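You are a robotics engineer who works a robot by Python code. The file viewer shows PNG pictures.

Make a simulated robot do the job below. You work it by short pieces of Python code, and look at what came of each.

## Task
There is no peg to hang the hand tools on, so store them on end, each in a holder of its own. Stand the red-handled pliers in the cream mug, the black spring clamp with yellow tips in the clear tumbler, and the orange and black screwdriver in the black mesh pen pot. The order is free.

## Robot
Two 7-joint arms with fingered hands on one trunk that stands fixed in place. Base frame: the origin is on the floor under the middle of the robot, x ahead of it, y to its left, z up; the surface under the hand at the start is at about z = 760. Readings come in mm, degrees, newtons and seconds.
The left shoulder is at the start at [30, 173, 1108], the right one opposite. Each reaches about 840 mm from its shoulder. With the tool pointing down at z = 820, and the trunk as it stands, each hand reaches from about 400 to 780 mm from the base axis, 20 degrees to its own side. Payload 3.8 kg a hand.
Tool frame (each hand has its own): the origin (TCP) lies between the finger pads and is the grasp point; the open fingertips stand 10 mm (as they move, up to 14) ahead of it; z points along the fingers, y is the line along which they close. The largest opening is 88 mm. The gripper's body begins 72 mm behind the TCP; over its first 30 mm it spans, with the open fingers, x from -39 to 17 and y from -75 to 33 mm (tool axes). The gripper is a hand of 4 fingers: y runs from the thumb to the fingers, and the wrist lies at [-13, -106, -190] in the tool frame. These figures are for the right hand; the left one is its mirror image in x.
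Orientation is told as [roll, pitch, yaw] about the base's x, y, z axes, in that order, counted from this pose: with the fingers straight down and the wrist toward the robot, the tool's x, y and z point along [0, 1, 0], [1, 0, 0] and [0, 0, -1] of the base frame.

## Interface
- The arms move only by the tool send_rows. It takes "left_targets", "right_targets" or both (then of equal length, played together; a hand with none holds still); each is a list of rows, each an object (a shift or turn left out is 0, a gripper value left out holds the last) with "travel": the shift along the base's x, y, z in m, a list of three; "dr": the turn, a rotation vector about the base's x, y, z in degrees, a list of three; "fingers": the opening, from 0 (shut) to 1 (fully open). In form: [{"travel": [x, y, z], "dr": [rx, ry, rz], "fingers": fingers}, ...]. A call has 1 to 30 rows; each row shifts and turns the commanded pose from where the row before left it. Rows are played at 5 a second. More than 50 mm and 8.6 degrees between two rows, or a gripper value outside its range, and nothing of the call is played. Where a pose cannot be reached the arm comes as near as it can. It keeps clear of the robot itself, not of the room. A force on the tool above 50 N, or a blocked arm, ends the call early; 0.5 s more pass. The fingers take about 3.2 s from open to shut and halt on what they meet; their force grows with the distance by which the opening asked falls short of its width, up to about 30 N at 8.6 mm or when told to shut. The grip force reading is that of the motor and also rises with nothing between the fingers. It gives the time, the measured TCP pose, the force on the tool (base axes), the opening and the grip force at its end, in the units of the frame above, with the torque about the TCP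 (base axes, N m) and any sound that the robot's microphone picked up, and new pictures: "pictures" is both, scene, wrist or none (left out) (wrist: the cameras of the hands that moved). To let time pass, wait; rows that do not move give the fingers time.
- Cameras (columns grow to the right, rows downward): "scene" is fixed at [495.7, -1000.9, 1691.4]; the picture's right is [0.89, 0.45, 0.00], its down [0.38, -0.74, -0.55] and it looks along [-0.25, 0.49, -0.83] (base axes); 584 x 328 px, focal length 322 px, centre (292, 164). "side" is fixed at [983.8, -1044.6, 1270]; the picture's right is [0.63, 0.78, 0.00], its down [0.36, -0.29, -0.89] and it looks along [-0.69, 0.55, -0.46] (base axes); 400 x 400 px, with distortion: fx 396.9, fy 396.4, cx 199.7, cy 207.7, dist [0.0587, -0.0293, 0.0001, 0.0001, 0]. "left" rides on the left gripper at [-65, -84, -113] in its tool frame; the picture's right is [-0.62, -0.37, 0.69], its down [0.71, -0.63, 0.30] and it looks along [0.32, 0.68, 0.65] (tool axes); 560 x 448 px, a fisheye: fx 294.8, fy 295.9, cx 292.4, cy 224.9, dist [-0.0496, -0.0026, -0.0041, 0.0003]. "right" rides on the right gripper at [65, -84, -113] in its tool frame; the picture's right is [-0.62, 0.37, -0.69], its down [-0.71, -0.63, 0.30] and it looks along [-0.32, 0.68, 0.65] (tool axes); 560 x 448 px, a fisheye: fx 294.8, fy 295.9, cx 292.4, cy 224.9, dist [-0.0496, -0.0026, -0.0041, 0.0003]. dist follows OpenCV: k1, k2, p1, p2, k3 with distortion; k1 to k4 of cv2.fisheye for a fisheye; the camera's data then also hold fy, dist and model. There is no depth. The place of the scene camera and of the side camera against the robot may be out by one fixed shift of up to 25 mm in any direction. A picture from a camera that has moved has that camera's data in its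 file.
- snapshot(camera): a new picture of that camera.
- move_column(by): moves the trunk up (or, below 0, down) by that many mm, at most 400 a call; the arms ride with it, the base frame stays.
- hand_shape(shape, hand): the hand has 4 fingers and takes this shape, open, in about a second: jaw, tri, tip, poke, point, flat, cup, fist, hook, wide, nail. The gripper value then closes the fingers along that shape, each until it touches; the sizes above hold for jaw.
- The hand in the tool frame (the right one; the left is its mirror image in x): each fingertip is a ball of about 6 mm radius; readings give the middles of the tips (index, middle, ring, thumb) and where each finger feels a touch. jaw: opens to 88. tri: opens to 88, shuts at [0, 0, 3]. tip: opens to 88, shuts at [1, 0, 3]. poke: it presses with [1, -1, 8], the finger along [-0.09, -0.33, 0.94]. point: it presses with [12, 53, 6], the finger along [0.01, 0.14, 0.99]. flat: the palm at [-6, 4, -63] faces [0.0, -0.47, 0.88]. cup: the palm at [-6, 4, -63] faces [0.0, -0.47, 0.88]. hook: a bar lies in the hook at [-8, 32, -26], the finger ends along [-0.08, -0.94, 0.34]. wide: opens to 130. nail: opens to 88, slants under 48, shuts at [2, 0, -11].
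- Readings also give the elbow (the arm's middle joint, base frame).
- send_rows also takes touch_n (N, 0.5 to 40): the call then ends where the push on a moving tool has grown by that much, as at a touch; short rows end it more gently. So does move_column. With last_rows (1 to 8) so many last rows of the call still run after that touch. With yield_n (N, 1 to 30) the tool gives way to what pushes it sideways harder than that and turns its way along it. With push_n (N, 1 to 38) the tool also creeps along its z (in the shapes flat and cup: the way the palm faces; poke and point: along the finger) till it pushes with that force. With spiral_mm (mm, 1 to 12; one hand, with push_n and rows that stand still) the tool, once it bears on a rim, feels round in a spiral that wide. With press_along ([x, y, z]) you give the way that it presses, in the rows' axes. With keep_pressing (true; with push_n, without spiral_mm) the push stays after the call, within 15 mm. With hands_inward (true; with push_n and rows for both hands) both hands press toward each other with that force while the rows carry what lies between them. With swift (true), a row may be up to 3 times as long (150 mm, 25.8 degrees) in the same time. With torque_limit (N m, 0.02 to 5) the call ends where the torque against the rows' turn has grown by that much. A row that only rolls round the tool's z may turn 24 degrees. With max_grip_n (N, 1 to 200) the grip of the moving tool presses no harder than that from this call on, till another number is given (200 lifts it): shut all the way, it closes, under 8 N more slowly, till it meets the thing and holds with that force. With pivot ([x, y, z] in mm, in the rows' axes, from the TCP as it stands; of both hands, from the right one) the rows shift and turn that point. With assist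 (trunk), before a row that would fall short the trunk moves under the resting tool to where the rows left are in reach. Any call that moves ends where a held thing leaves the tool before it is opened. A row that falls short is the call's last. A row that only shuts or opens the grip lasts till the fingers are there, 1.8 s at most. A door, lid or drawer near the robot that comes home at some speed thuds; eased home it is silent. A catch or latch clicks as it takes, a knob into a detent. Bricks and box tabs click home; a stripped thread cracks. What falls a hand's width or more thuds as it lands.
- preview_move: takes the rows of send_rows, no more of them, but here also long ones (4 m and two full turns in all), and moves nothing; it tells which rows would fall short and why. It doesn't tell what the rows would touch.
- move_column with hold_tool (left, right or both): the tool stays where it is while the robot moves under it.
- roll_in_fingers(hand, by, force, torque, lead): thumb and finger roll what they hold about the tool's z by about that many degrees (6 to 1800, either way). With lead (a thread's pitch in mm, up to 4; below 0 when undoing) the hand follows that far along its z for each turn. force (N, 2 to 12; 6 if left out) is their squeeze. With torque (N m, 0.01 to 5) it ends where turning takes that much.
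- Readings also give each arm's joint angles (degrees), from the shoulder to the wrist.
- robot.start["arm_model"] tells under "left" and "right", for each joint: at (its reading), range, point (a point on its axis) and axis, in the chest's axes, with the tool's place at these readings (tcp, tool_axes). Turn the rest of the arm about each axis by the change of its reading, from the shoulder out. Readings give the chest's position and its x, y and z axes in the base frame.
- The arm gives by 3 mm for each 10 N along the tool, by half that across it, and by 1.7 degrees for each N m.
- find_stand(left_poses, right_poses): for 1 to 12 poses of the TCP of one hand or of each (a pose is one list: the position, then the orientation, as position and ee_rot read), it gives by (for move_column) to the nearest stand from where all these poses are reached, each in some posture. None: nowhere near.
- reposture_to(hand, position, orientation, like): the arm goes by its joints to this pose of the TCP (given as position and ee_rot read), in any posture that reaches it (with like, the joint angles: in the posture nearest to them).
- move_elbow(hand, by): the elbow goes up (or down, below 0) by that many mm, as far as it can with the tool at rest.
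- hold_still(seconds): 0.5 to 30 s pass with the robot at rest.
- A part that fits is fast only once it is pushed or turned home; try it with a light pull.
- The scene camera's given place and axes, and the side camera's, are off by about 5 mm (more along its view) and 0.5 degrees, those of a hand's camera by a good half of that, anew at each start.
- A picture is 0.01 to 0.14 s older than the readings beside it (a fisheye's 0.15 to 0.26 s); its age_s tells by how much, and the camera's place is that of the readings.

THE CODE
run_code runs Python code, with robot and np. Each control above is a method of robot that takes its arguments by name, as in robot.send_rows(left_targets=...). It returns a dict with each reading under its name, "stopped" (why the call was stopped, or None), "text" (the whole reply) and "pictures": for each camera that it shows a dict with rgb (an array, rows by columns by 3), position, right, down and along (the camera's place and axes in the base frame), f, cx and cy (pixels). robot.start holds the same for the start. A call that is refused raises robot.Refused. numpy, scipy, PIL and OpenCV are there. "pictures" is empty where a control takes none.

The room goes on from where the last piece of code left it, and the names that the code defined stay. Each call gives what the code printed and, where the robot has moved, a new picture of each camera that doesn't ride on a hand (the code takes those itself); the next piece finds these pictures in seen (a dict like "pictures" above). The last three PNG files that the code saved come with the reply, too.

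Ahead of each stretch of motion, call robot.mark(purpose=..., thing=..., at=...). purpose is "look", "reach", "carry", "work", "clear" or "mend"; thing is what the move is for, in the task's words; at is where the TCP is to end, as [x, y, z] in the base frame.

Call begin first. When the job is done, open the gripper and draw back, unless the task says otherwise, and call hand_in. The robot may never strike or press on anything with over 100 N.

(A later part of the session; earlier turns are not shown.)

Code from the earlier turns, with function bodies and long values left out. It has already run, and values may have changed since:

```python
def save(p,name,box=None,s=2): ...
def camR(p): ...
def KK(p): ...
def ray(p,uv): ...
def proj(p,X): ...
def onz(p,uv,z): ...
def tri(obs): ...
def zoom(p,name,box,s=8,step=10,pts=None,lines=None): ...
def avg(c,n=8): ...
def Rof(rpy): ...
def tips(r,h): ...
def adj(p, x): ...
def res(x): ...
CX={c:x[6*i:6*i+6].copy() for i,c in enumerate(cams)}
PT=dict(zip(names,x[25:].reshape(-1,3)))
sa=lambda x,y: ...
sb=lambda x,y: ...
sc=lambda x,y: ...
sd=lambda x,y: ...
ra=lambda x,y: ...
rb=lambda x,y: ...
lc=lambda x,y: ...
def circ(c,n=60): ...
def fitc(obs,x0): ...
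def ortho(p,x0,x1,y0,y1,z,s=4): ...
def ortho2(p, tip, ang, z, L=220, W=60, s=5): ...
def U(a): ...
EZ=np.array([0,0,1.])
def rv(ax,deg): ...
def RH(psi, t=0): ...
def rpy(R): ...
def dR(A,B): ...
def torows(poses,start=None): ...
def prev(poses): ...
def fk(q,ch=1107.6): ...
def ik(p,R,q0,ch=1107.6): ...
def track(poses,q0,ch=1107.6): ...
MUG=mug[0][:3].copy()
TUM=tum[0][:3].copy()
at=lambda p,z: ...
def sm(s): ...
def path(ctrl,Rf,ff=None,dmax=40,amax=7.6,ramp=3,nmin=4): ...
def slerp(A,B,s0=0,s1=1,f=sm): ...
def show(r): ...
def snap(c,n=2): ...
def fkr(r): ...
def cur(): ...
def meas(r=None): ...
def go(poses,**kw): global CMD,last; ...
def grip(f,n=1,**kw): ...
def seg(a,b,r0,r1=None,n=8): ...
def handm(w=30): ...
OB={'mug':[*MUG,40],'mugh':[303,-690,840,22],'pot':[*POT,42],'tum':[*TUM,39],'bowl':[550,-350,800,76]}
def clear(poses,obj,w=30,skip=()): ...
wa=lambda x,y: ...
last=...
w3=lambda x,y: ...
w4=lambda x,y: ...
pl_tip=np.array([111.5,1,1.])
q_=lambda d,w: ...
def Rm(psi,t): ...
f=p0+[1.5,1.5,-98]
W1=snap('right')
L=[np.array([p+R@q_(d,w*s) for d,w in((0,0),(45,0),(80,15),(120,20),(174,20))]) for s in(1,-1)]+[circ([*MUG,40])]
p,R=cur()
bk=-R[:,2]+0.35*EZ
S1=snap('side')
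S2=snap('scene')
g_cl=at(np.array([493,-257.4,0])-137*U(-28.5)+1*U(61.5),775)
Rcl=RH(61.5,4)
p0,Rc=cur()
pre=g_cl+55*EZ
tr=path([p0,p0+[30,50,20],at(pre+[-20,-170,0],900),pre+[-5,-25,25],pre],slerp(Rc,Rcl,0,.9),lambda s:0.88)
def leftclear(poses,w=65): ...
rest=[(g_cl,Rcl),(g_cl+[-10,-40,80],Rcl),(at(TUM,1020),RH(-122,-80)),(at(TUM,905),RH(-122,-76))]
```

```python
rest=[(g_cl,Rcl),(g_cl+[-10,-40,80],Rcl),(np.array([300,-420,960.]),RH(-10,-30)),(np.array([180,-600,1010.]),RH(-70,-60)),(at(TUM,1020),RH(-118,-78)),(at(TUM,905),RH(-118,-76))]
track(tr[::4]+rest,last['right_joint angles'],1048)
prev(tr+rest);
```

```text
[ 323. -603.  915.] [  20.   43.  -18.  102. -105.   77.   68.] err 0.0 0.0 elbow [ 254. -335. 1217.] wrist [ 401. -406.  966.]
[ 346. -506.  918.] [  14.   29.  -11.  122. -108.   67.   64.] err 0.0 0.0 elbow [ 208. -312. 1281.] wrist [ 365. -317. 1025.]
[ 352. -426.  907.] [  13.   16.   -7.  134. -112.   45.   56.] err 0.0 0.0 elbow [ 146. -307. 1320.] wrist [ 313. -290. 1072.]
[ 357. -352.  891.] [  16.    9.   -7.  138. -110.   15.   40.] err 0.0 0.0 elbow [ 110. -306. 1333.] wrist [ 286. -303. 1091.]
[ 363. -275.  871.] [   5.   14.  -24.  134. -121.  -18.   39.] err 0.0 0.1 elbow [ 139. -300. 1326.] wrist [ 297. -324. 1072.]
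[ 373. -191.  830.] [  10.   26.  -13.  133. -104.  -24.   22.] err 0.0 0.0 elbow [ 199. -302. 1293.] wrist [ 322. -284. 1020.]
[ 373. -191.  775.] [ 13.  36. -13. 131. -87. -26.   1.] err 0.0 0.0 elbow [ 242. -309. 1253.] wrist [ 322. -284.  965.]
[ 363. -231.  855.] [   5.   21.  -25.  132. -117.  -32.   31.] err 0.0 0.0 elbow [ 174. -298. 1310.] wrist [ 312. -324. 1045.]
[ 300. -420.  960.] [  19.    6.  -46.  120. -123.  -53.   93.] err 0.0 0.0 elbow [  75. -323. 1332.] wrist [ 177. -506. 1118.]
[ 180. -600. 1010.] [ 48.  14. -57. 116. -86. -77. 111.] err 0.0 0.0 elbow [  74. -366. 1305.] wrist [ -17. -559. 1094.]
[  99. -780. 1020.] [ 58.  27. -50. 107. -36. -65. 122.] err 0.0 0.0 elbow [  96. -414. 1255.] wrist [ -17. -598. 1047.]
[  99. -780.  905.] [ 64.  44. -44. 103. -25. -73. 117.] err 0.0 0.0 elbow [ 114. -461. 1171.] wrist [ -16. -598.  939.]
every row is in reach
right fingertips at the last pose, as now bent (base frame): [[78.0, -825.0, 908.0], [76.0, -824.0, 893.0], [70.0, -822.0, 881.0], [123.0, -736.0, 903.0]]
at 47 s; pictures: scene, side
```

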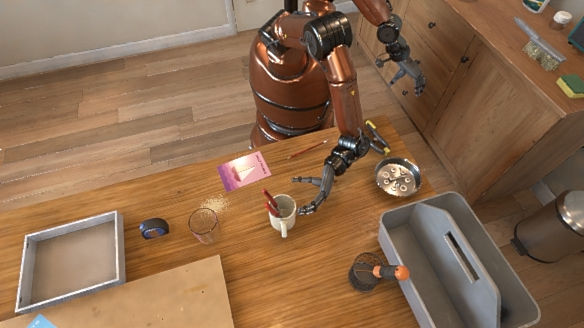

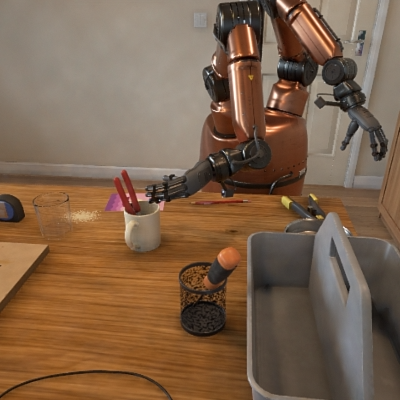

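```python
robot.mark(purpose='reach',thing='black spring clamp with yellow tips',at=g_cl.tolist())
last=robot.hand_shape(shape='wide',hand='right'); print(last['right_fingertips'],last['right_opening'],last['right_position'])
go(tr)
W1=snap('right'); S1=snap('side'); WL=snap('left')
c_=lambda d,w,z=772:at(np.array([493,-257.4,0])-d*U(-28.5)+(w+1)*U(61.5),z)
L=[np.array([c_(d,w*s) for d,w in((0,0),(30,26),(70,28),(107,36),(107,42),(152,46))]) for s in(1,-1)]
zoom(W1,'a.png',(60,100,440,448),3,step=20,pts=np.r_[tips(last,'right'),[PT['pivot']]],lines=L)
zoom(S1,'b.png',(230,100,390,240),7,pts=tips(last,'right'),lines=L)
print(tips(last,'right'))
```

```text
[[5.3, 68.4, -10.2], [-10.7, 70.0, -10.2], [-22.5, 69.6, -10.9], [1.9, -70.6, -12.1]] 106.7 [316.0, -613.8, 910.8]
21 rows
time: 53.4
right_position: [371.6, -191.2, 828.7]
right_ee_rot: [-4.6, 0.2, 61.5]
right_wrist_force: [0.2, 0.3, 0.1]
right_torque: [0.0, 0.02, -0.01]
right_opening: 114.2
right_finger_force: 0.1
right_shape: wide
right_fingertips: [[4.9, 61.8, -6.4], [-9.1, 63.4, -4.7], [-23.0, 63.9, -7.8], [-0.6, -64.1, -7.5]]
right_joint angles: [60.5, 34.3, 45.5, 133.6, -41.7, 8.2, -49.4]
right_elbow: [153.9, -414.6, 1230.4]
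right joints allow a turn about the tool's z of: [40.0, -140.0]
trunk travel left (down, up): [-56.0, 534.0]
chest position: [0.5, -1.8, 1048.0]
cmd [ 373.1 -191.2  830. ] [-4.   0.  61.5] fk [ 371.4 -190.4  828. ]
[[ 396.4 -134.3  834.5]
 [ 409.5 -139.6  833.9]
 [ 421.7 -145.7  838.1]
 [ 341.  -247.5  836.4]]
at 53 s; pictures: scene, side, a.png, b.png
```

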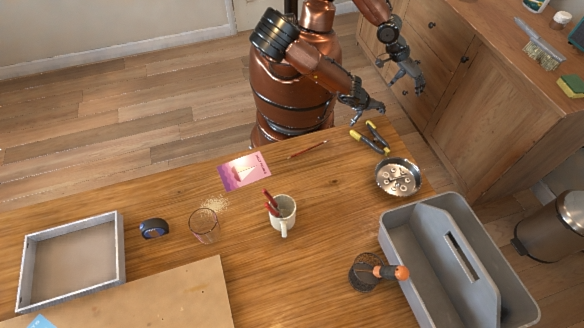

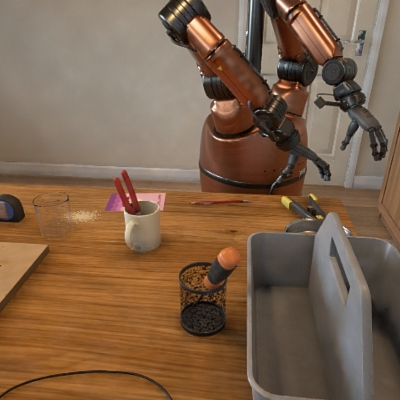

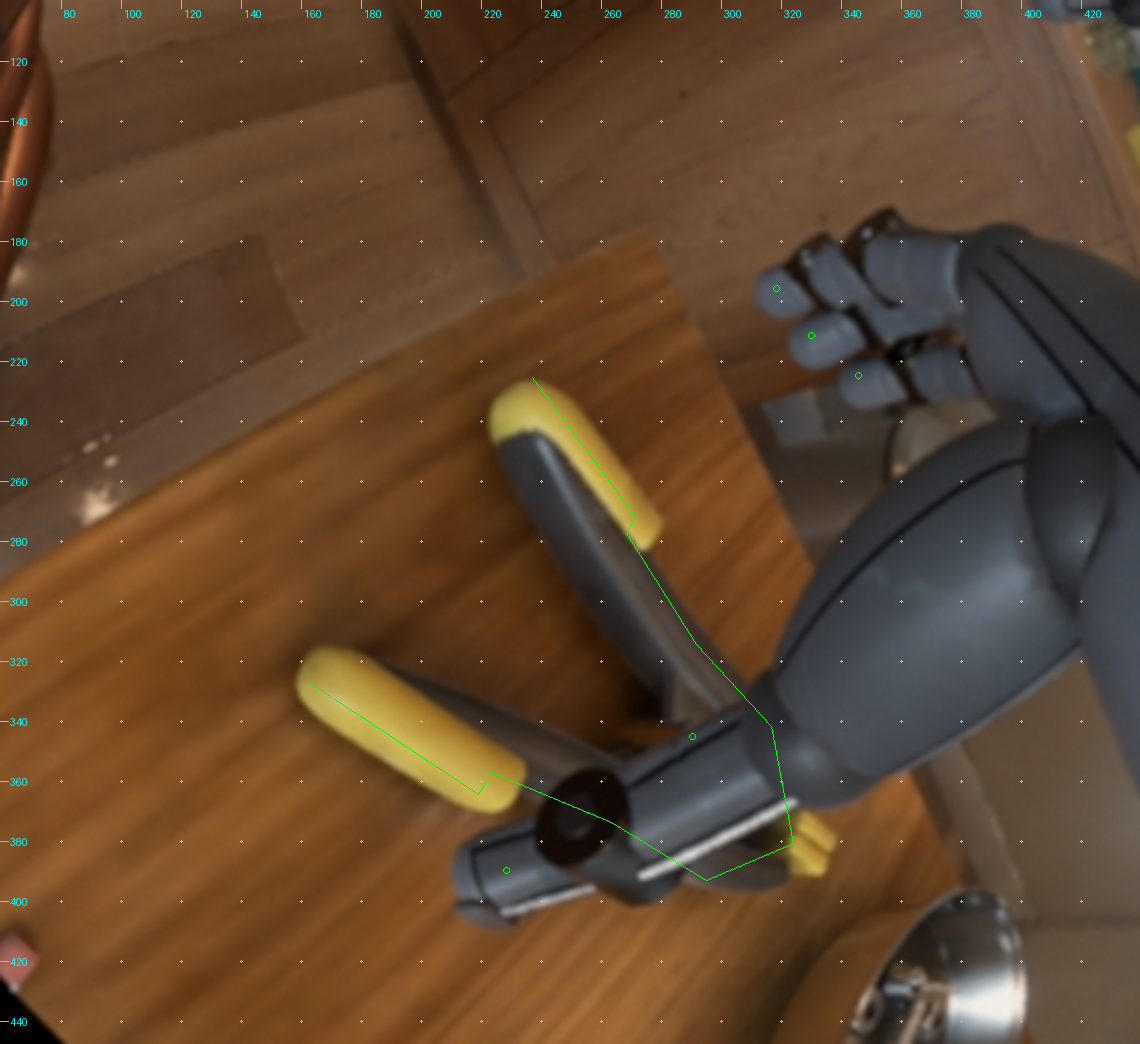

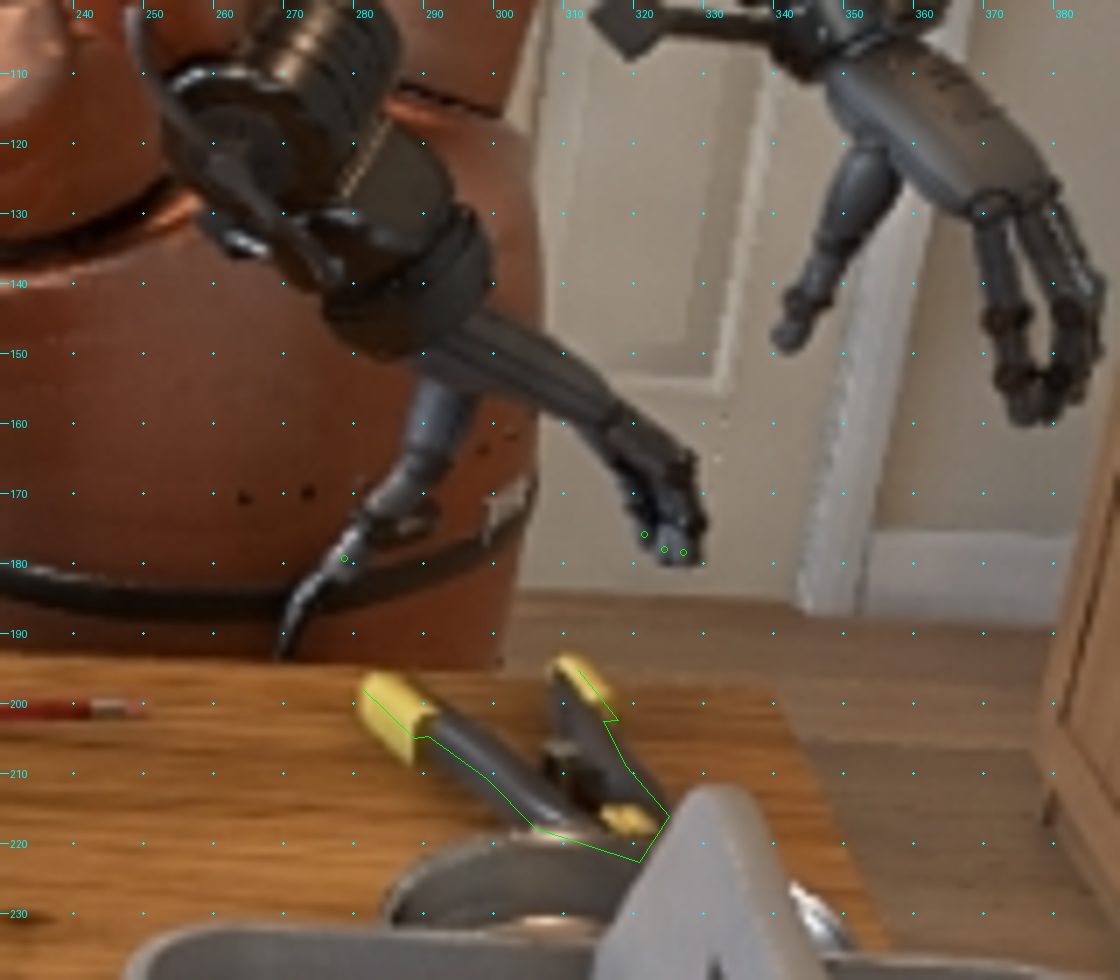

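```python
CMD=[meas()[0],Rcl]; Rcl2=RH(61.5,1)
g_cl=c_(135,0,772.8)
p0,Rc=cur()
robot.mark(purpose='reach',thing='black spring clamp with yellow tips',at=g_cl.tolist())
go(path([p0,at(g_cl,805),g_cl],slerp(Rc,Rcl2,0,.7),dmax=18,ramp=2))
if not last['stopped']: grip(0,2,max_grip_n=15)
W1=snap('right'); S1=snap('side')
zoom(W1,'a.png',(60,100,440,448),3,step=20,pts=np.r_[tips(last,'right'),[PT['pivot']]],lines=L)
zoom(S1,'b.png',(230,100,390,240),7,pts=tips(last,'right'),lines=L)
print(tips(last,'right'))
```

```text
5 rows
time: 54.6
right_position: [374.5, -192.9, 772.6]
right_ee_rot: [-1.3, 0.0, 61.3]
right_wrist_force: [-0.5, 0.2, 0.0]
right_torque: [-0.04, -0.01, 0.01]
right_opening: 114.2
right_finger_force: 0.1
right_shape: wide
right_fingertips: [[4.9, 61.8, -6.4], [-9.1, 63.4, -4.7], [-23.0, 63.9, -7.8], [-0.6, -64.1, -7.5]]
right_joint angles: [56.2, 43.4, 36.8, 128.4, -44.8, 6.5, -50.6]
right_elbow: [182.6, -423.4, 1187.7]
right joints allow a turn about the tool's z of: [110.0, -140.0]
trunk travel left (down, up): [-56.0, 534.0]
chest position: [0.7, -1.9, 1048.0]
cmd [ 374.8 -192.1  772.8] [-1.   0.  61.5] fk [ 375.5 -192.4  773.6]
2 rows
time: 57.3
right_position: [373.9, -193.3, 773.2]
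right_ee_rot: [-1.2, 0.2, 61.3]
right_wrist_force: [-1.3, -1.4, 1.9]
right_mean force: [-0.2, -0.47, 1.01]
right_torque: [-0.09, 0.02, -0.01]
right_opening: 69.6
right_finger_force: 14.6
right_shape: wide
right_fingertips: [[5.0, 34.9, 3.8], [-9.6, 33.6, 3.3], [-23.2, 33.8, -0.7], [-0.2, -40.7, 3.8]]
right_touch: [[4.6, 31.6, 3.7], [-8.8, 30.1, 2.5], [-23.5, 29.4, 0.4], [0.3, -36.6, -3.9]]
right_joint angles: [55.8, 43.0, 36.5, 128.7, -44.7, 6.4, -50.3]
right_elbow: [182.7, -426.1, 1184.3]
right joints allow a turn about the tool's z of: [110.0, -140.0]
trunk travel left (down, up): [-56.0, 534.0]
chest position: [0.4, -1.9, 1048.0]
cmd [ 374.8 -192.1  772.8] [-1.   0.  61.5] fk [ 374.1 -191.8  774.5]
[[ 386.3 -160.3  769.2]
 [ 398.5 -168.5  770. ]
 [ 410.5 -174.8  774.3]
 [ 354.6 -229.1  769.5]]
at 57 s; pictures: scene, side, a.png, b.png
```

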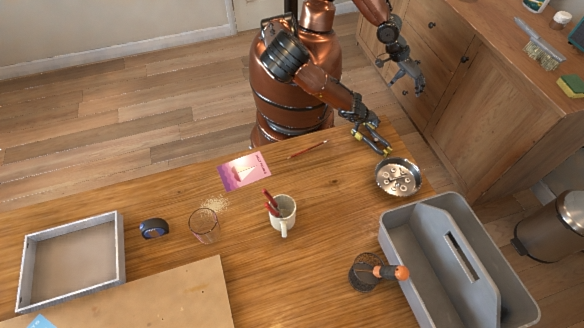

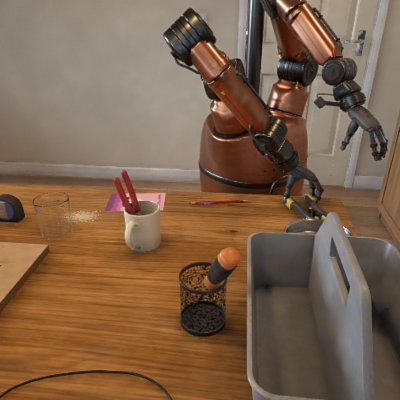

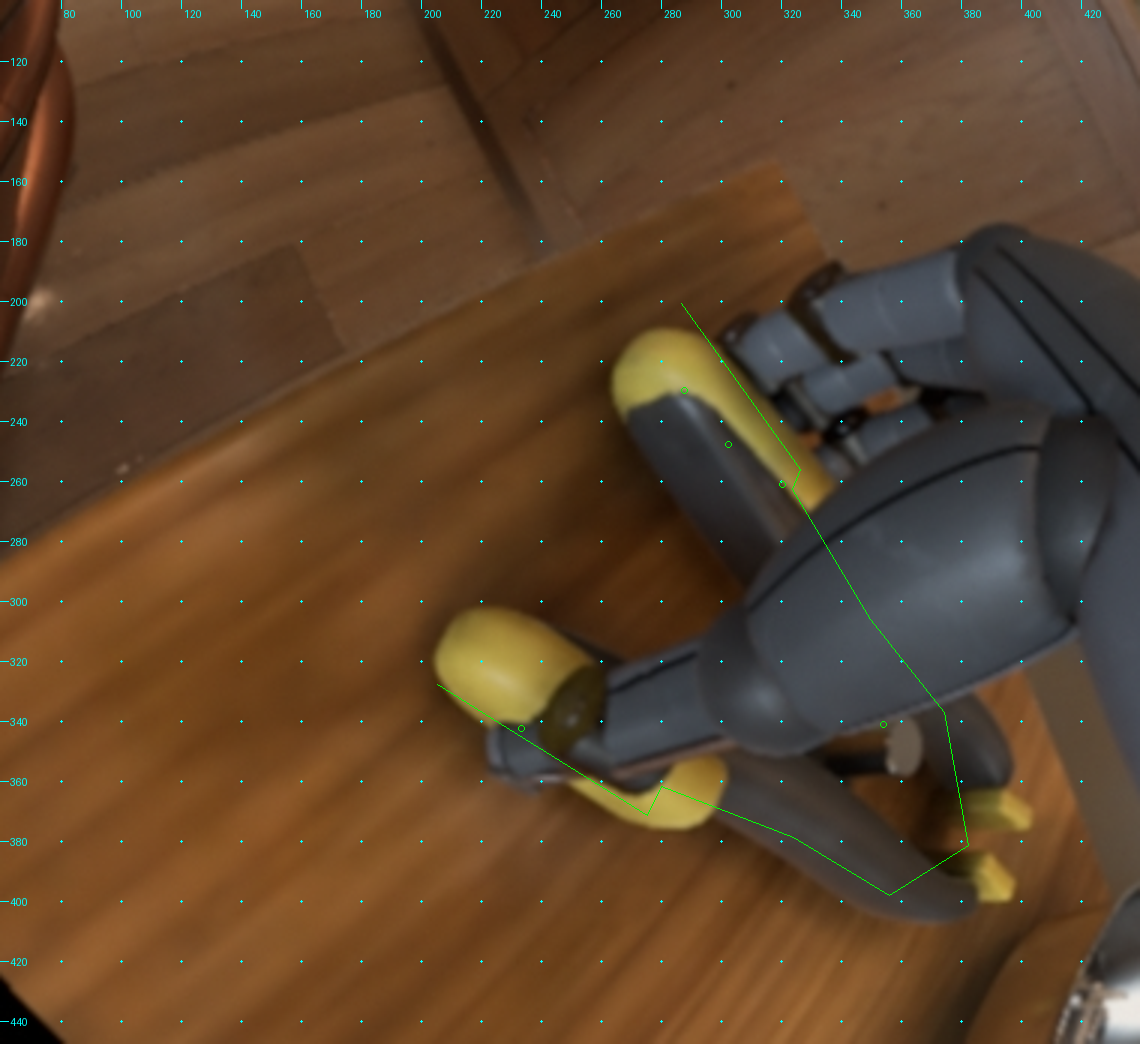

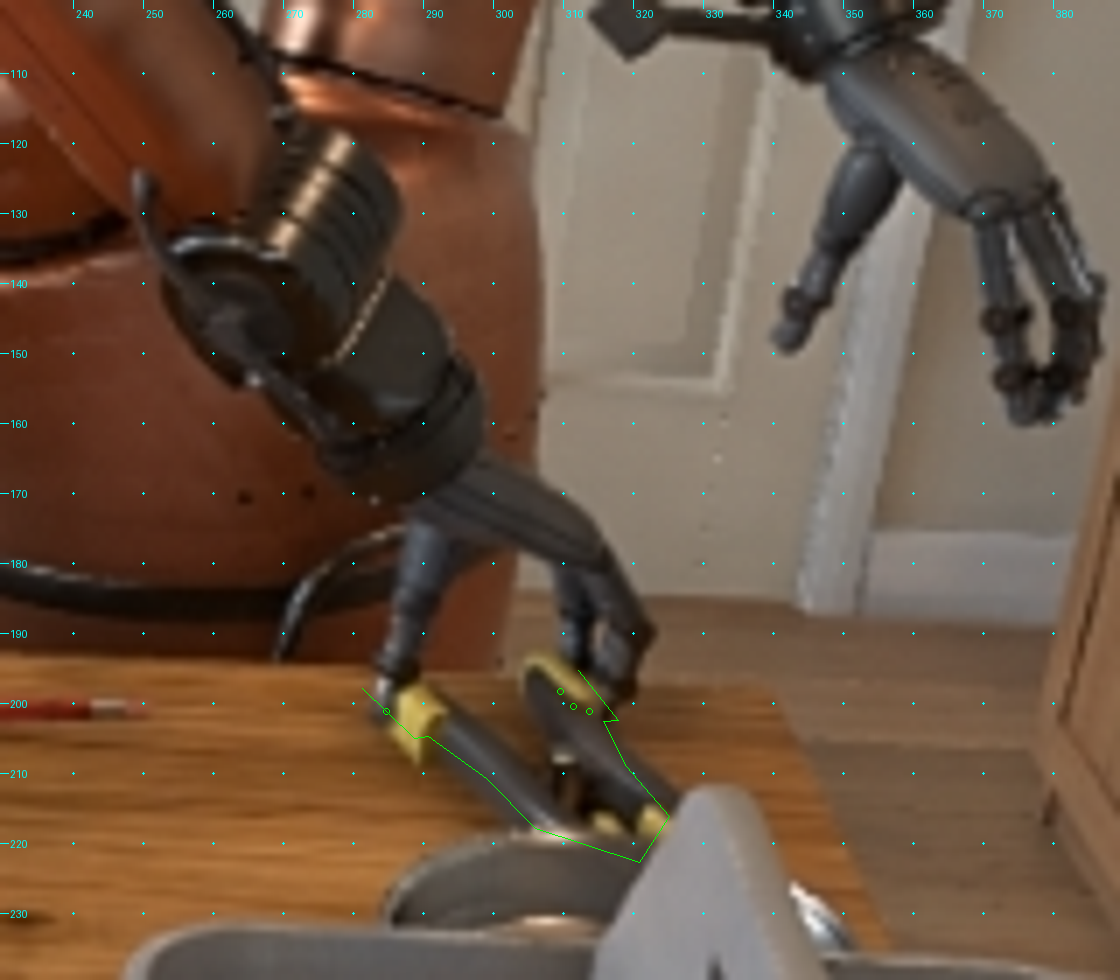

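```python
p,R=meas()
t1=onz(W1,w3(1030,822),785);t2=onz(W1,w3(1014,892),785); print(t1,t2,np.linalg.norm(t1-t2))
cl_tip=R.T@(at((t1+t2)/2,772)-p); print(cl_tip)
cl_mid=np.array([0,-3,1.])
def clmodel(op=0):
    a=(cl_tip-cl_mid)/np.linalg.norm(cl_tip-cl_mid); n=np.cross(a,[0,0,1.]); n/=np.linalg.norm(n); b=np.cross(a,n)
    k=lambda d,w,s,h=0:cl_tip-d*a+s*(w+op*(68-d)/68)*n+h*b
    o=[]
    for s in(1,-1):
        for h in(-5,5):
            o+=seg(k(5,2,s,h*1.6),k(15,8,s,h),5,n=3)+seg(k(15,10,s,h),k(35,20,s,h),6,n=4)+seg(k(35,20,s,h),k(70,22,s,h),6)+seg(k(70,22,s,h),k(107,29,s,h),6)+seg(k(112,36,s,h),k(150,40,s,h),6)
    return o,[np.array([k(d,w,s) for d,w in((0,0),(0,7),(30,26),(70,28),(107,36),(107,42),(152,46))]) for s in(1,-1)],a
cl_obj,cl_lines,cl_ax=clmodel(8)
Rt=RH(-118,-84)
above=at(TUM,TUM[2]+25)-Rt@cl_tip
CMD=[p,Rcl2]
def Rf(s):
    u=sm((s-.07)/.9); v=sm((s-.07)/.8); return RH(61.5-179.5*u,1-85*v)
tr=path([p,p+[0,-5,90],np.array([325,-340,945.]),np.array([170,-560,1030.]),above+[5,50,10],above],Rf,amax=8.1,dmax=45,ramp=2.5)
print(len(tr)); clear(tr[1:],cl_obj,40); print(leftclear(tr,40))
for q in tr[::2]: print(q[0],q[0]+q[1]@cl_tip)
track(tr[::4]+[tr[-1]],last['right_joint angles'],1048)
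prev(tr[:29]+[(above-110*EZ,Rt)]);
```

```text
[ 469.4 -248.1  785. ] [ 462.4 -265.   785. ] 18.258053421826233
[-111.2  -12.     4.2]
30
hand {'table': (56, 0), 'mug': (132, 17), 'mugh': (181, 17), 'pot': (306, 12), 'tum': (105, 28), 'bowl': (137, 1), 'sd': (333, 11), 'pl': (57, 18), 'caddy': (225, 9)}
obj {'table': (51, 0), 'mug': (101, 22), 'mugh': (156, 24), 'pot': (289, 7), 'tum': (31, 27), 'bowl': (45, 0), 'sd': (330, 6), 'pl': (58, 21), 'caddy': (196, 5)}
[87, 76, 67, 79, 94, 109, 128, 150, 174, 198, 222, 242, 263, 285, 307, 323, 337, 351, 366, 382, 399, 418, 438, 461, 484, 488, 492, 504, 525, 540]
[ 373.7 -194.5  791.6] [ 465.7 -258.2  789.3]
[ 362.5 -227.4  862.3] [ 451.3 -295.3  856.8]
[ 342.4 -276.5  904. ] [ 413.4 -360.8  884.5]
[ 323.1 -318.1  927.6] [ 370.4 -413.6  893.3]
[ 304.  -354.8  945.4] [ 325.3 -453.5  896.9]
[ 284.8 -388.6  960.4] [ 281.1 -482.   898.8]
[ 265.5 -420.9  973.3] [ 240.7 -501.7  899.9]
[ 246.1 -452.8  984.4] [ 206.4 -515.6  900.6]
[ 226.5 -485.4  993.8] [ 179.5 -527.5  901.2]
[ 206.6 -519.4 1001.2] [ 160.1 -541.1  901.7]
[ 186.5 -556.1 1006.4] [ 147.3 -560.5  901.6]
[ 165.9 -597.2 1008.7] [ 138.6 -589.7  900.3]
[ 144.7 -645.2 1007.5] [ 130.8 -632.   897.2]
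[ 122.1 -704.9 1001.7] [ 118.7 -691.   890.7]
[ 102.6 -776.5  990.1] [ 101.7 -762.4  879.1]
[ 374. -194.  792.] [ 59.  42.  42. 129. -43.  10. -51.] err 0.0 0.0 elbow [ 169. -428. 1194.] wrist [ 331. -292.  982.]
[ 342. -277.  904.] [ 97.  32.  77. 127. -21.  33. -57.] err 0.0 0.0 elbow [  44. -434. 1241.] wrist [ 297. -380. 1090.]
[ 304. -355.  945.] [122.  32.  88. 121.  -6.  43. -50.] err 0.0 0.0 elbow [ -30. -420. 1250.] wrist [ 232. -472. 1114.]
[ 266. -421.  973.] [127.  11.  62. 118.  42.  56. -75.] err 0.0 0.1 elbow [   9. -356. 1316.] wrist [ 141. -532. 1113.]
[ 226. -485.  994.] [127.   9.  43. 118.  62.  65. -74.] err 0.0 0.0 elbow [   2. -353. 1317.] wrist [  45. -550. 1095.]
[ 186. -556. 1006.] [127.  12.  31. 122.  86.  69. -74.] err 0.0 0.0 elbow [ -12. -360. 1310.] wrist [ -22. -534. 1065.]
[ 145. -645. 1007.] [127.  17.  29. 123. 116.  67. -79.] err 0.0 0.0 elbow [ -32. -380. 1290.] wrist [ -35. -524. 1028.]
[ 103. -776.  990.] [119.  29.  29. 107. 143.  57. -88.] err 0.0 0.0 elbow [ -44. -423. 1242.] wrist [ -16. -594.  997.]
[ 100. -794.  987.] [118.  31.  29. 103. 141.  54. -87.] err 0.0 0.0 elbow [ -47. -430. 1231.] wrist [ -18. -611.  994.]
every row is in reach
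right fingertips at the last pose, as now bent (base frame): [[90.0, -826.0, 880.0], [88.0, -824.0, 867.0], [84.0, -822.0, 853.0], [125.0, -759.0, 875.0]]
at 57 s; pictures: scene, side
```

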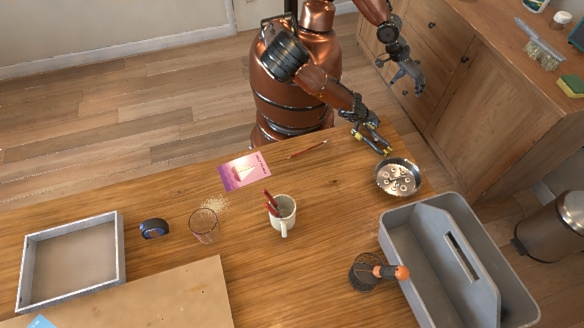

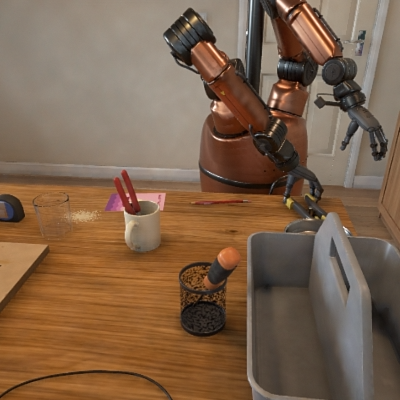

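```python
w5=lambda x,y:(x/3+59.5,y/3+99.5)
t1=onz(W1,w5(1030,822),785);t2=onz(W1,w5(1014,892),785); print(t1,t2,np.linalg.norm(t1-t2),'pivot',R.T@(onz(W1,w5(904,746),784)-p))
cl_tip=R.T@(at((t1+t2)/2,772)-p); print(cl_tip)
cl_obj,cl_lines,cl_ax=clmodel(8)
above=at(TUM,TUM[2]+25)-Rt@cl_tip
tr=path([p,p+[0,-5,90],np.array([325,-340,955.]),np.array([170,-560,1045.]),above+[5,50,10],above],Rf,amax=8.2,dmax=46,ramp=2.5)
print(len(tr)); clear(tr[1:],cl_obj,40); print(min(leftclear(tr,40)))
prev(tr[:30]);prev(tr[:29]+[(above-115*EZ,Rt)]);
```

```text
[ 505.4 -251.6  785. ] [ 496.1 -270.6  785. ] 21.137099772631952 pivot [-75.8   0.1  -8.6]
[-144.     0.7    4.9]
30
hand {'table': (56, 0), 'mug': (147, 16), 'mugh': (193, 17), 'pot': (311, 12), 'tum': (134, 28), 'bowl': (138, 1), 'sd': (335, 11), 'pl': (71, 18), 'caddy': (229, 9)}
obj {'table': (51, 0), 'mug': (77, 12), 'mugh': (149, 12), 'pot': (258, 7), 'tum': (30, 27), 'bowl': (19, 0), 'sd': (298, 6), 'pl': (58, 22), 'caddy': (164, 5)}
66
every row is in reach
right fingertips at the last pose, as now bent (base frame): [[98.0, -816.0, 1023.0], [96.0, -814.0, 1009.0], [92.0, -812.0, 996.0], [133.0, -749.0, 1018.0]]
every row is in reach
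right fingertips at the last pose, as now bent (base frame): [[98.0, -816.0, 908.0], [96.0, -814.0, 894.0], [92.0, -812.0, 881.0], [133.0, -749.0, 903.0]]
at 57 s; pictures: scene, side
```

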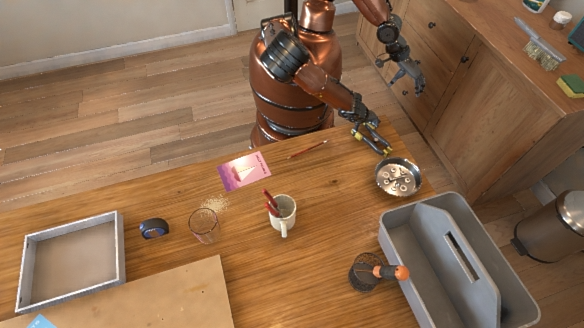

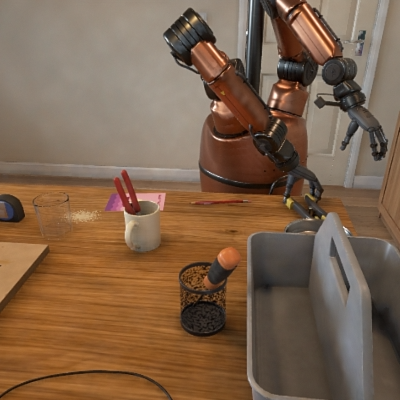

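```python
robot.mark(purpose='carry',thing='black spring clamp with yellow tips',at=(above-108*EZ).tolist())
go([(p+np.array([-d*.1,0,d]),Rcl2) for d in (8,24,44,60)])
W2=snap('right'); S1=snap('side')
zoom(W2,'a.png',(60,100,440,448),3,step=20)
zoom(S1,'b.png',(230,100,390,240),7)
```

```text
4 rows
time: 58.7
right_position: [368.9, -191.5, 835.0]
right_ee_rot: [-1.2, -0.1, 61.3]
right_wrist_force: [0.9, 0.3, -0.7]
right_torque: [0.07, 0.08, -0.02]
right_opening: 50.9
right_finger_force: 15.1
right_shape: wide
right_fingertips: [[4.9, 28.1, 3.0], [-8.9, 27.8, 3.2], [-22.0, 27.7, 0.0], [-0.1, -35.6, 3.3]]
right_touch: [[4.7, 25.2, 2.5], [-9.7, 25.6, 3.7], [-23.8, 23.3, 1.6], [0.6, -31.5, 1.8]]
right_joint angles: [65.1, 36.2, 51.1, 131.6, -38.7, 14.4, -51.2]
right_elbow: [143.5, -427.1, 1219.3]
right joints allow a turn about the tool's z of: [40.0, -150.0]
trunk travel left (down, up): [-56.0, 534.0]
chest position: [0.8, -1.8, 1048.0]
cmd [ 368.  -192.6  833.8] [-1.   0.  61.5] fk [ 369.7 -193.5  834.3]
at 59 s; pictures: scene, side, a.png, b.png
```

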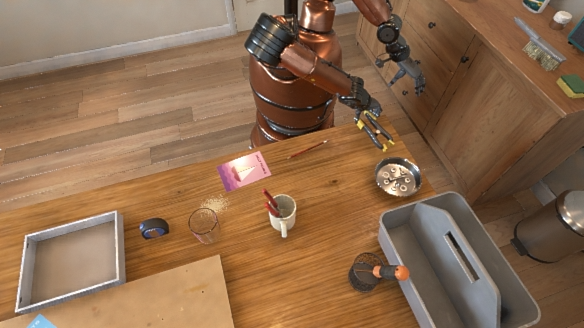

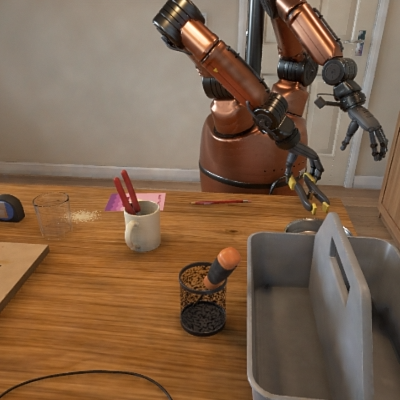

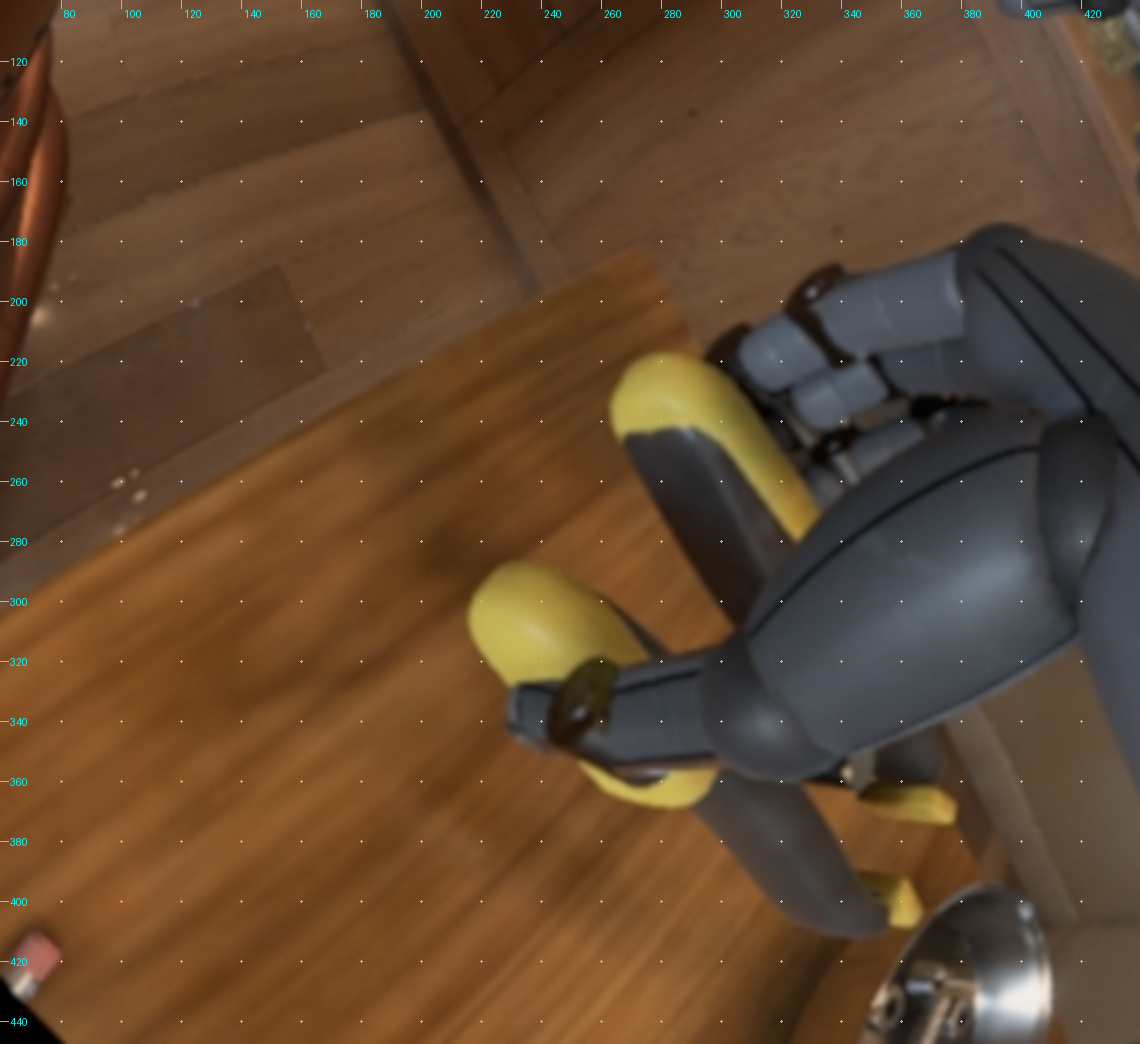

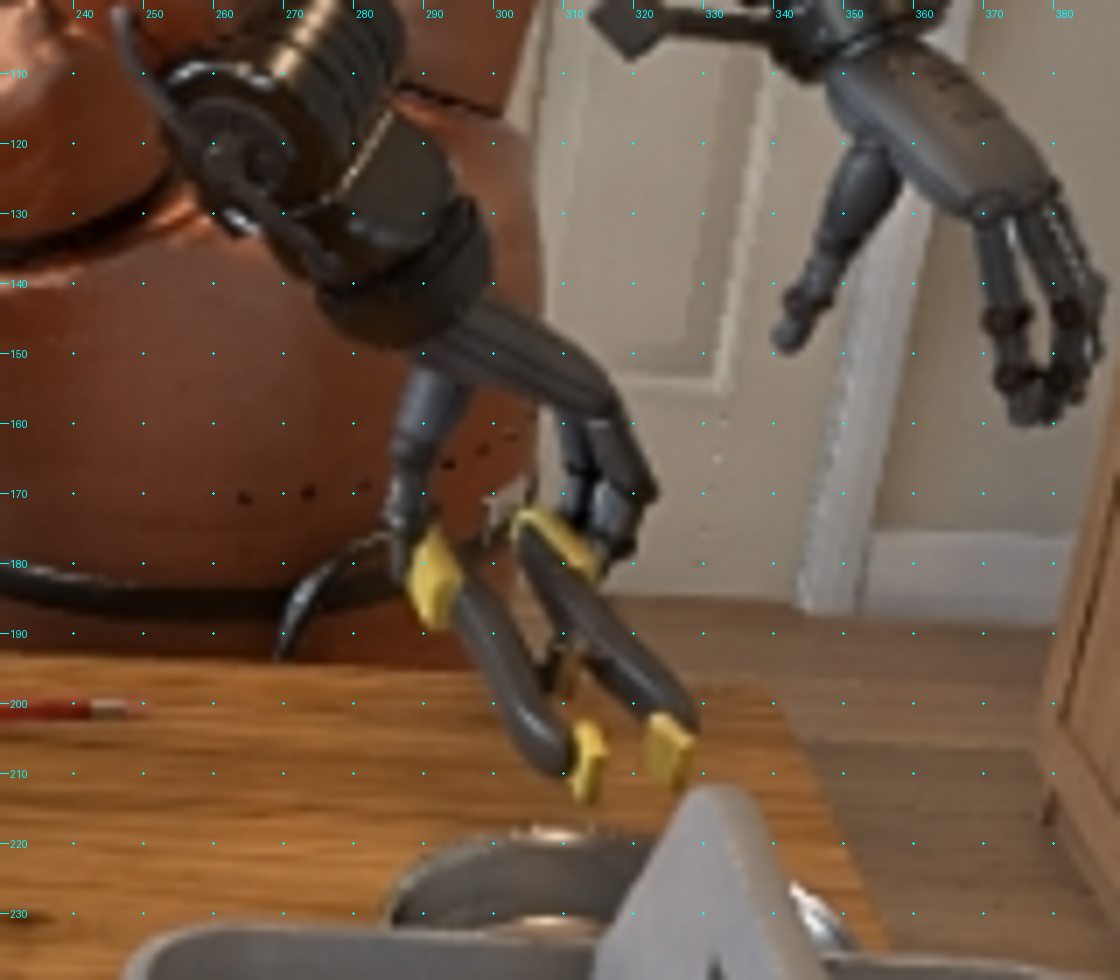

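```python
s7=lambda x,y:(x/7+229.5,y/7+99.5)
p,R=meas()
for a,b in [((956,808),(688,745)),((921,915),(597,752))]:
    X,e=tri([(W2,w5(*a)),(S1,s7(*b))]); print(X,e,R.T@(X-p))
r=robot.snapshot(camera='right'); print(r['text'][:600])
W3=adj(r['pictures']['right'],CX['right']); WL=snap('left',1); S2=snap('scene',1)
zoom(W3,'a.png',(60,100,440,448),3,step=20)
zoom(WL,'b.png',(400,20,560,360),3,step=20)
zoom(S2,'c.png',(320,80,430,190),8)
```

```text
[ 500.1 -248.4  819.7] [0.4 0.4] [-141.2   13.8   18. ]
[ 483.5 -277.9  819.4] [0.3 0.3] [-140.8  -20.1   18.3]
taken
at 59 s; pictures: a.png, b.png, c.png
```

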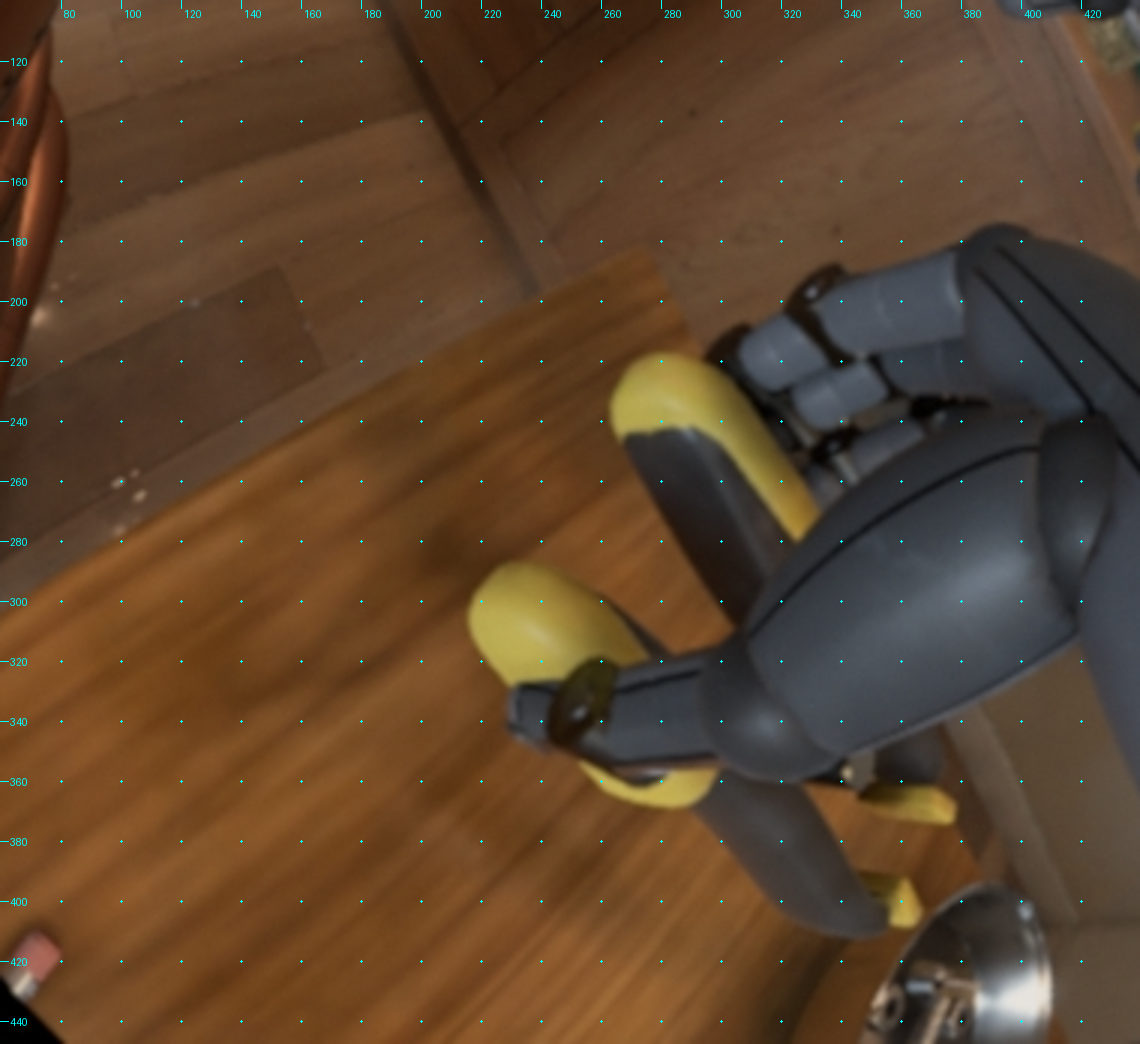

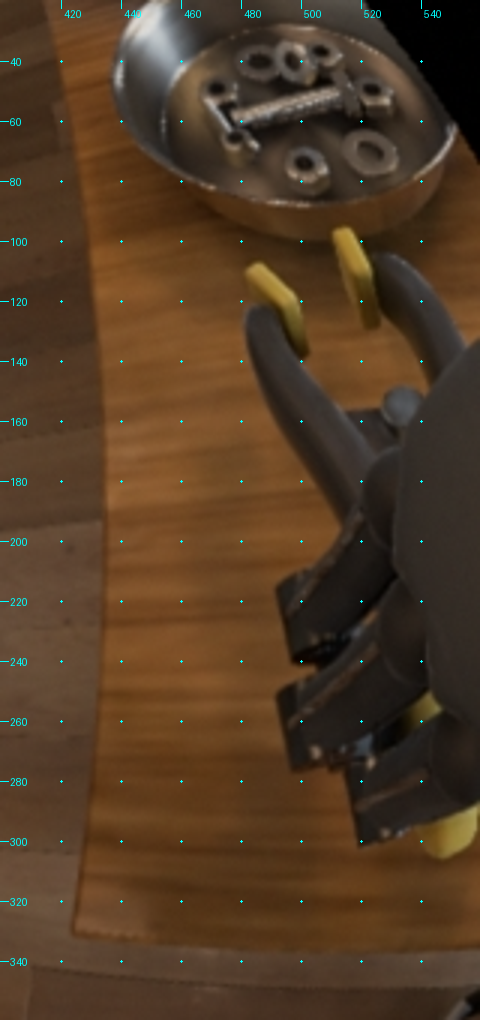

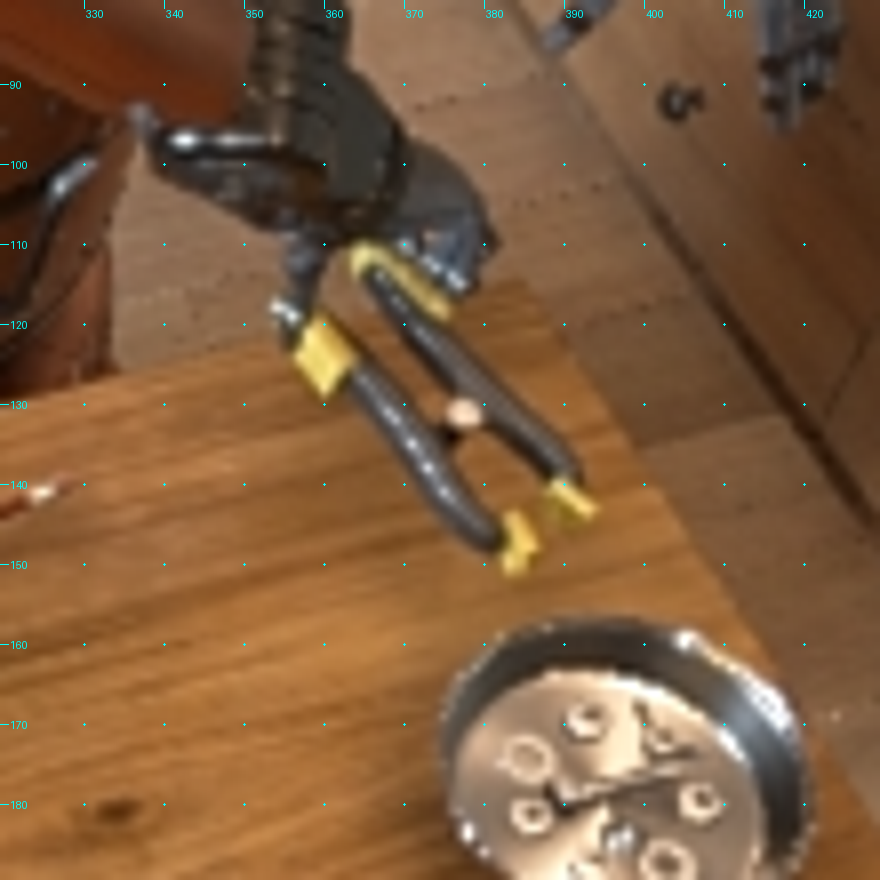

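```python
cl_tip=np.array([-139,-3,30.]); cl_mid=np.array([0,-4,0.])
cl_obj,cl_lines,cl_ax=clmodel(14)
Rt=RH(-118,-73)
above=at(TUM,TUM[2]+25)-Rt@cl_tip
p=meas()[0]; CMD=[p,Rcl2]
def Rf(s):
    u=sm((s-.05)/.92); v=sm((s-.02)/.62); return RH(61.5-179.5*u,1-74*v)
tr=path([p,p+[-8,-5,75],np.array([325,-320,990.]),np.array([170,-560,1050.]),above+[5,50,10],above],Rf,amax=8.2,dmax=46,ramp=2.5)
print(len(tr)); clear(tr,cl_obj,40); print(min(leftclear(tr,40)))
for q in tr[::2]: print(q[0],q[0]+q[1]@cl_tip)
track(tr[::4]+[tr[-1]],last['right_joint angles'],1048)
prev(tr[:30]);prev(tr[:29]+[(above-115*EZ,Rt)]);
```

```text
30
hand {'table': (82, 0), 'mug': (154, 18), 'mugh': (201, 19), 'pot': (322, 14), 'tum': (138, 29), 'bowl': (155, 0), 'sd': (344, 13), 'pl': (78, 20), 'caddy': (242, 11)}
obj {'table': (53, 0), 'mug': (81, 21), 'mugh': (144, 23), 'pot': (301, 8), 'tum': (28, 28), 'bowl': (30, 0), 'sd': (341, 7), 'pl': (49, 22), 'caddy': (199, 5)}
36
[ 367.1 -194.8  852.2] [ 488.3 -264.   824.5]
[ 353.1 -225.7  913.2] [ 463.9 -302.5  867.9]
[ 338.4 -262.2  944.6] [ 424.7 -351.4  875.1]
[ 323.7 -296.4  964.6] [ 381.9 -389.8  874.5]
[ 308.3 -329.3  979.9] [ 339.  -417.9  873. ]
[ 291.6 -361.6  992.7] [ 299.2 -437.5  872.6]
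[ 273.8 -394.  1003.7] [ 265.2 -452.   874.1]
[ 255.  -427.4 1013.2] [ 238.3 -465.9  877.3]
[ 235.2 -462.5 1021.4] [ 217.4 -483.5  881.8]
[ 214.4 -500.2 1028. ] [ 199.9 -508.9  886.7]
[ 193.  -541.3 1032.8] [ 180.9 -543.8  891.1]
[ 171.5 -586.6 1035.1] [ 159.2 -585.8  893.4]
[ 150.2 -637.8 1034.6] [ 138.5 -633.8  892.9]
[ 128.7 -699.1 1030.3] [ 118.4 -692.4  888.6]
[ 110.7 -770.7 1020.6] [ 101.6 -762.5  878.9]
[ 367. -195.  852.] [ 69.  35.  56. 132. -36.  18. -52.] err 0.0 0.0 elbow [ 130. -425. 1227.] wrist [ 325. -292. 1042.]
[ 338. -262.  945.] [ 97.  31.  82. 123. -13.  44. -53.] err 0.0 0.0 elbow [  43. -430. 1246.] wrist [ 312. -385. 1122.]
[ 308. -329.  980.] [116.  33.  87. 116.   0.  54. -45.] err 0.0 0.0 elbow [ -18. -430. 1241.] wrist [ 253. -482. 1125.]
[ 274. -394. 1004.] [127.  18.  67. 115.  38.  65. -63.] err 0.0 0.1 elbow [ -11. -379. 1296.] wrist [ 153. -543. 1106.]
[ 235. -463. 1021.] [127.  12.  45. 118.  63.  74. -68.] err 0.0 0.0 elbow [  -5. -362. 1310.] wrist [  47. -553. 1085.]
[ 193. -541. 1033.] [127.   9.  31. 123.  86.  74. -70.] err 0.0 0.0 elbow [  -3. -350. 1318.] wrist [ -20. -527. 1076.]
[ 150. -638. 1035.] [126.   7.  28. 125. 114.  62. -74.] err 0.0 0.0 elbow [   1. -345. 1322.] wrist [ -25. -517. 1078.]
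[ 111. -771. 1021.] [118.  18.  27. 109. 142.  43. -85.] err 0.0 0.0 elbow [ -16. -389. 1286.] wrist [  -3. -590. 1064.]
[ 108. -788. 1017.] [117.  21.  27. 105. 140.  41. -85.] err 0.0 0.0 elbow [ -21. -399. 1275.] wrist [  -5. -608. 1061.]
every row is in reach
right fingertips at the last pose, as now bent (base frame): [[100.0, -814.0, 1019.0], [97.0, -813.0, 1006.0], [90.0, -809.0, 993.0], [128.0, -758.0, 1015.0]]
every row is in reach
right fingertips at the last pose, as now bent (base frame): [[100.0, -814.0, 904.0], [97.0, -813.0, 891.0], [90.0, -809.0, 878.0], [128.0, -758.0, 900.0]]
at 59 s; pictures: scene, side
```

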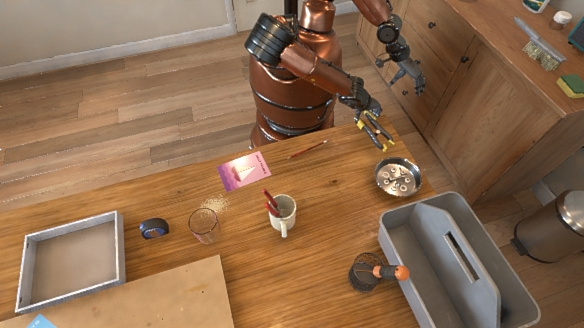

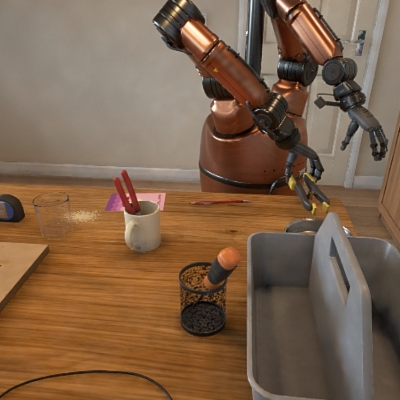

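```python
robot.mark(purpose='carry',thing='black spring clamp with yellow tips',at=(above-108*EZ).tolist())
go(tr)
def lookcl():
    global W1,S1,S2,p,R
    W1=snap('right'); S1=snap('side'); S2=snap('scene')
    p,R=meas(); L=[p+l@R.T for l in cl_lines]+[circ([*TUM,39]),circ([*TUM[:2],760,34])]
    zoom(W1,'a.png',(170,180,470,448),4,step=20,lines=L)
    zoom(S1,'b.png',(0,90,120,250),7,lines=L)
    zoom(S2,'c.png',(130,130,250,250),8,lines=L)
lookcl()
```

```text
30 rows
time: 65.1
right_position: [108.1, -785.2, 1017.4]
right_ee_rot: [72.9, 0.2, -117.9]
right_wrist_force: [-0.4, 0.1, -1.1]
right_torque: [0.01, 0.03, 0.02]
right_opening: 50.5
right_finger_force: 14.5
right_shape: wide
right_fingertips: [[4.9, 28.1, 3.0], [-8.9, 27.8, 3.2], [-22.8, 27.3, 1.4], [-0.1, -35.6, 3.3]]
right_touch: [[4.9, 25.5, 3.0], [-9.1, 24.6, 3.2], [-22.3, 24.1, 0.9], [0.2, -32.1, 1.9]]
right_joint angles: [101.3, 18.6, 7.5, 104.9, 139.3, 45.2, -77.4]
right_elbow: [6.2, -399.4, 1281.5]
right joints allow a turn about the tool's z of: [20.0, -150.0]
trunk travel left (down, up): [-56.0, 534.0]
chest position: [0.6, -1.9, 1047.8]
cmd [ 108.3 -788.  1017.4] [  73.    0. -118.] fk [ 107.8 -786.2 1016.8]
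at 65 s; pictures: scene, side, a.png, b.png, c.png
```

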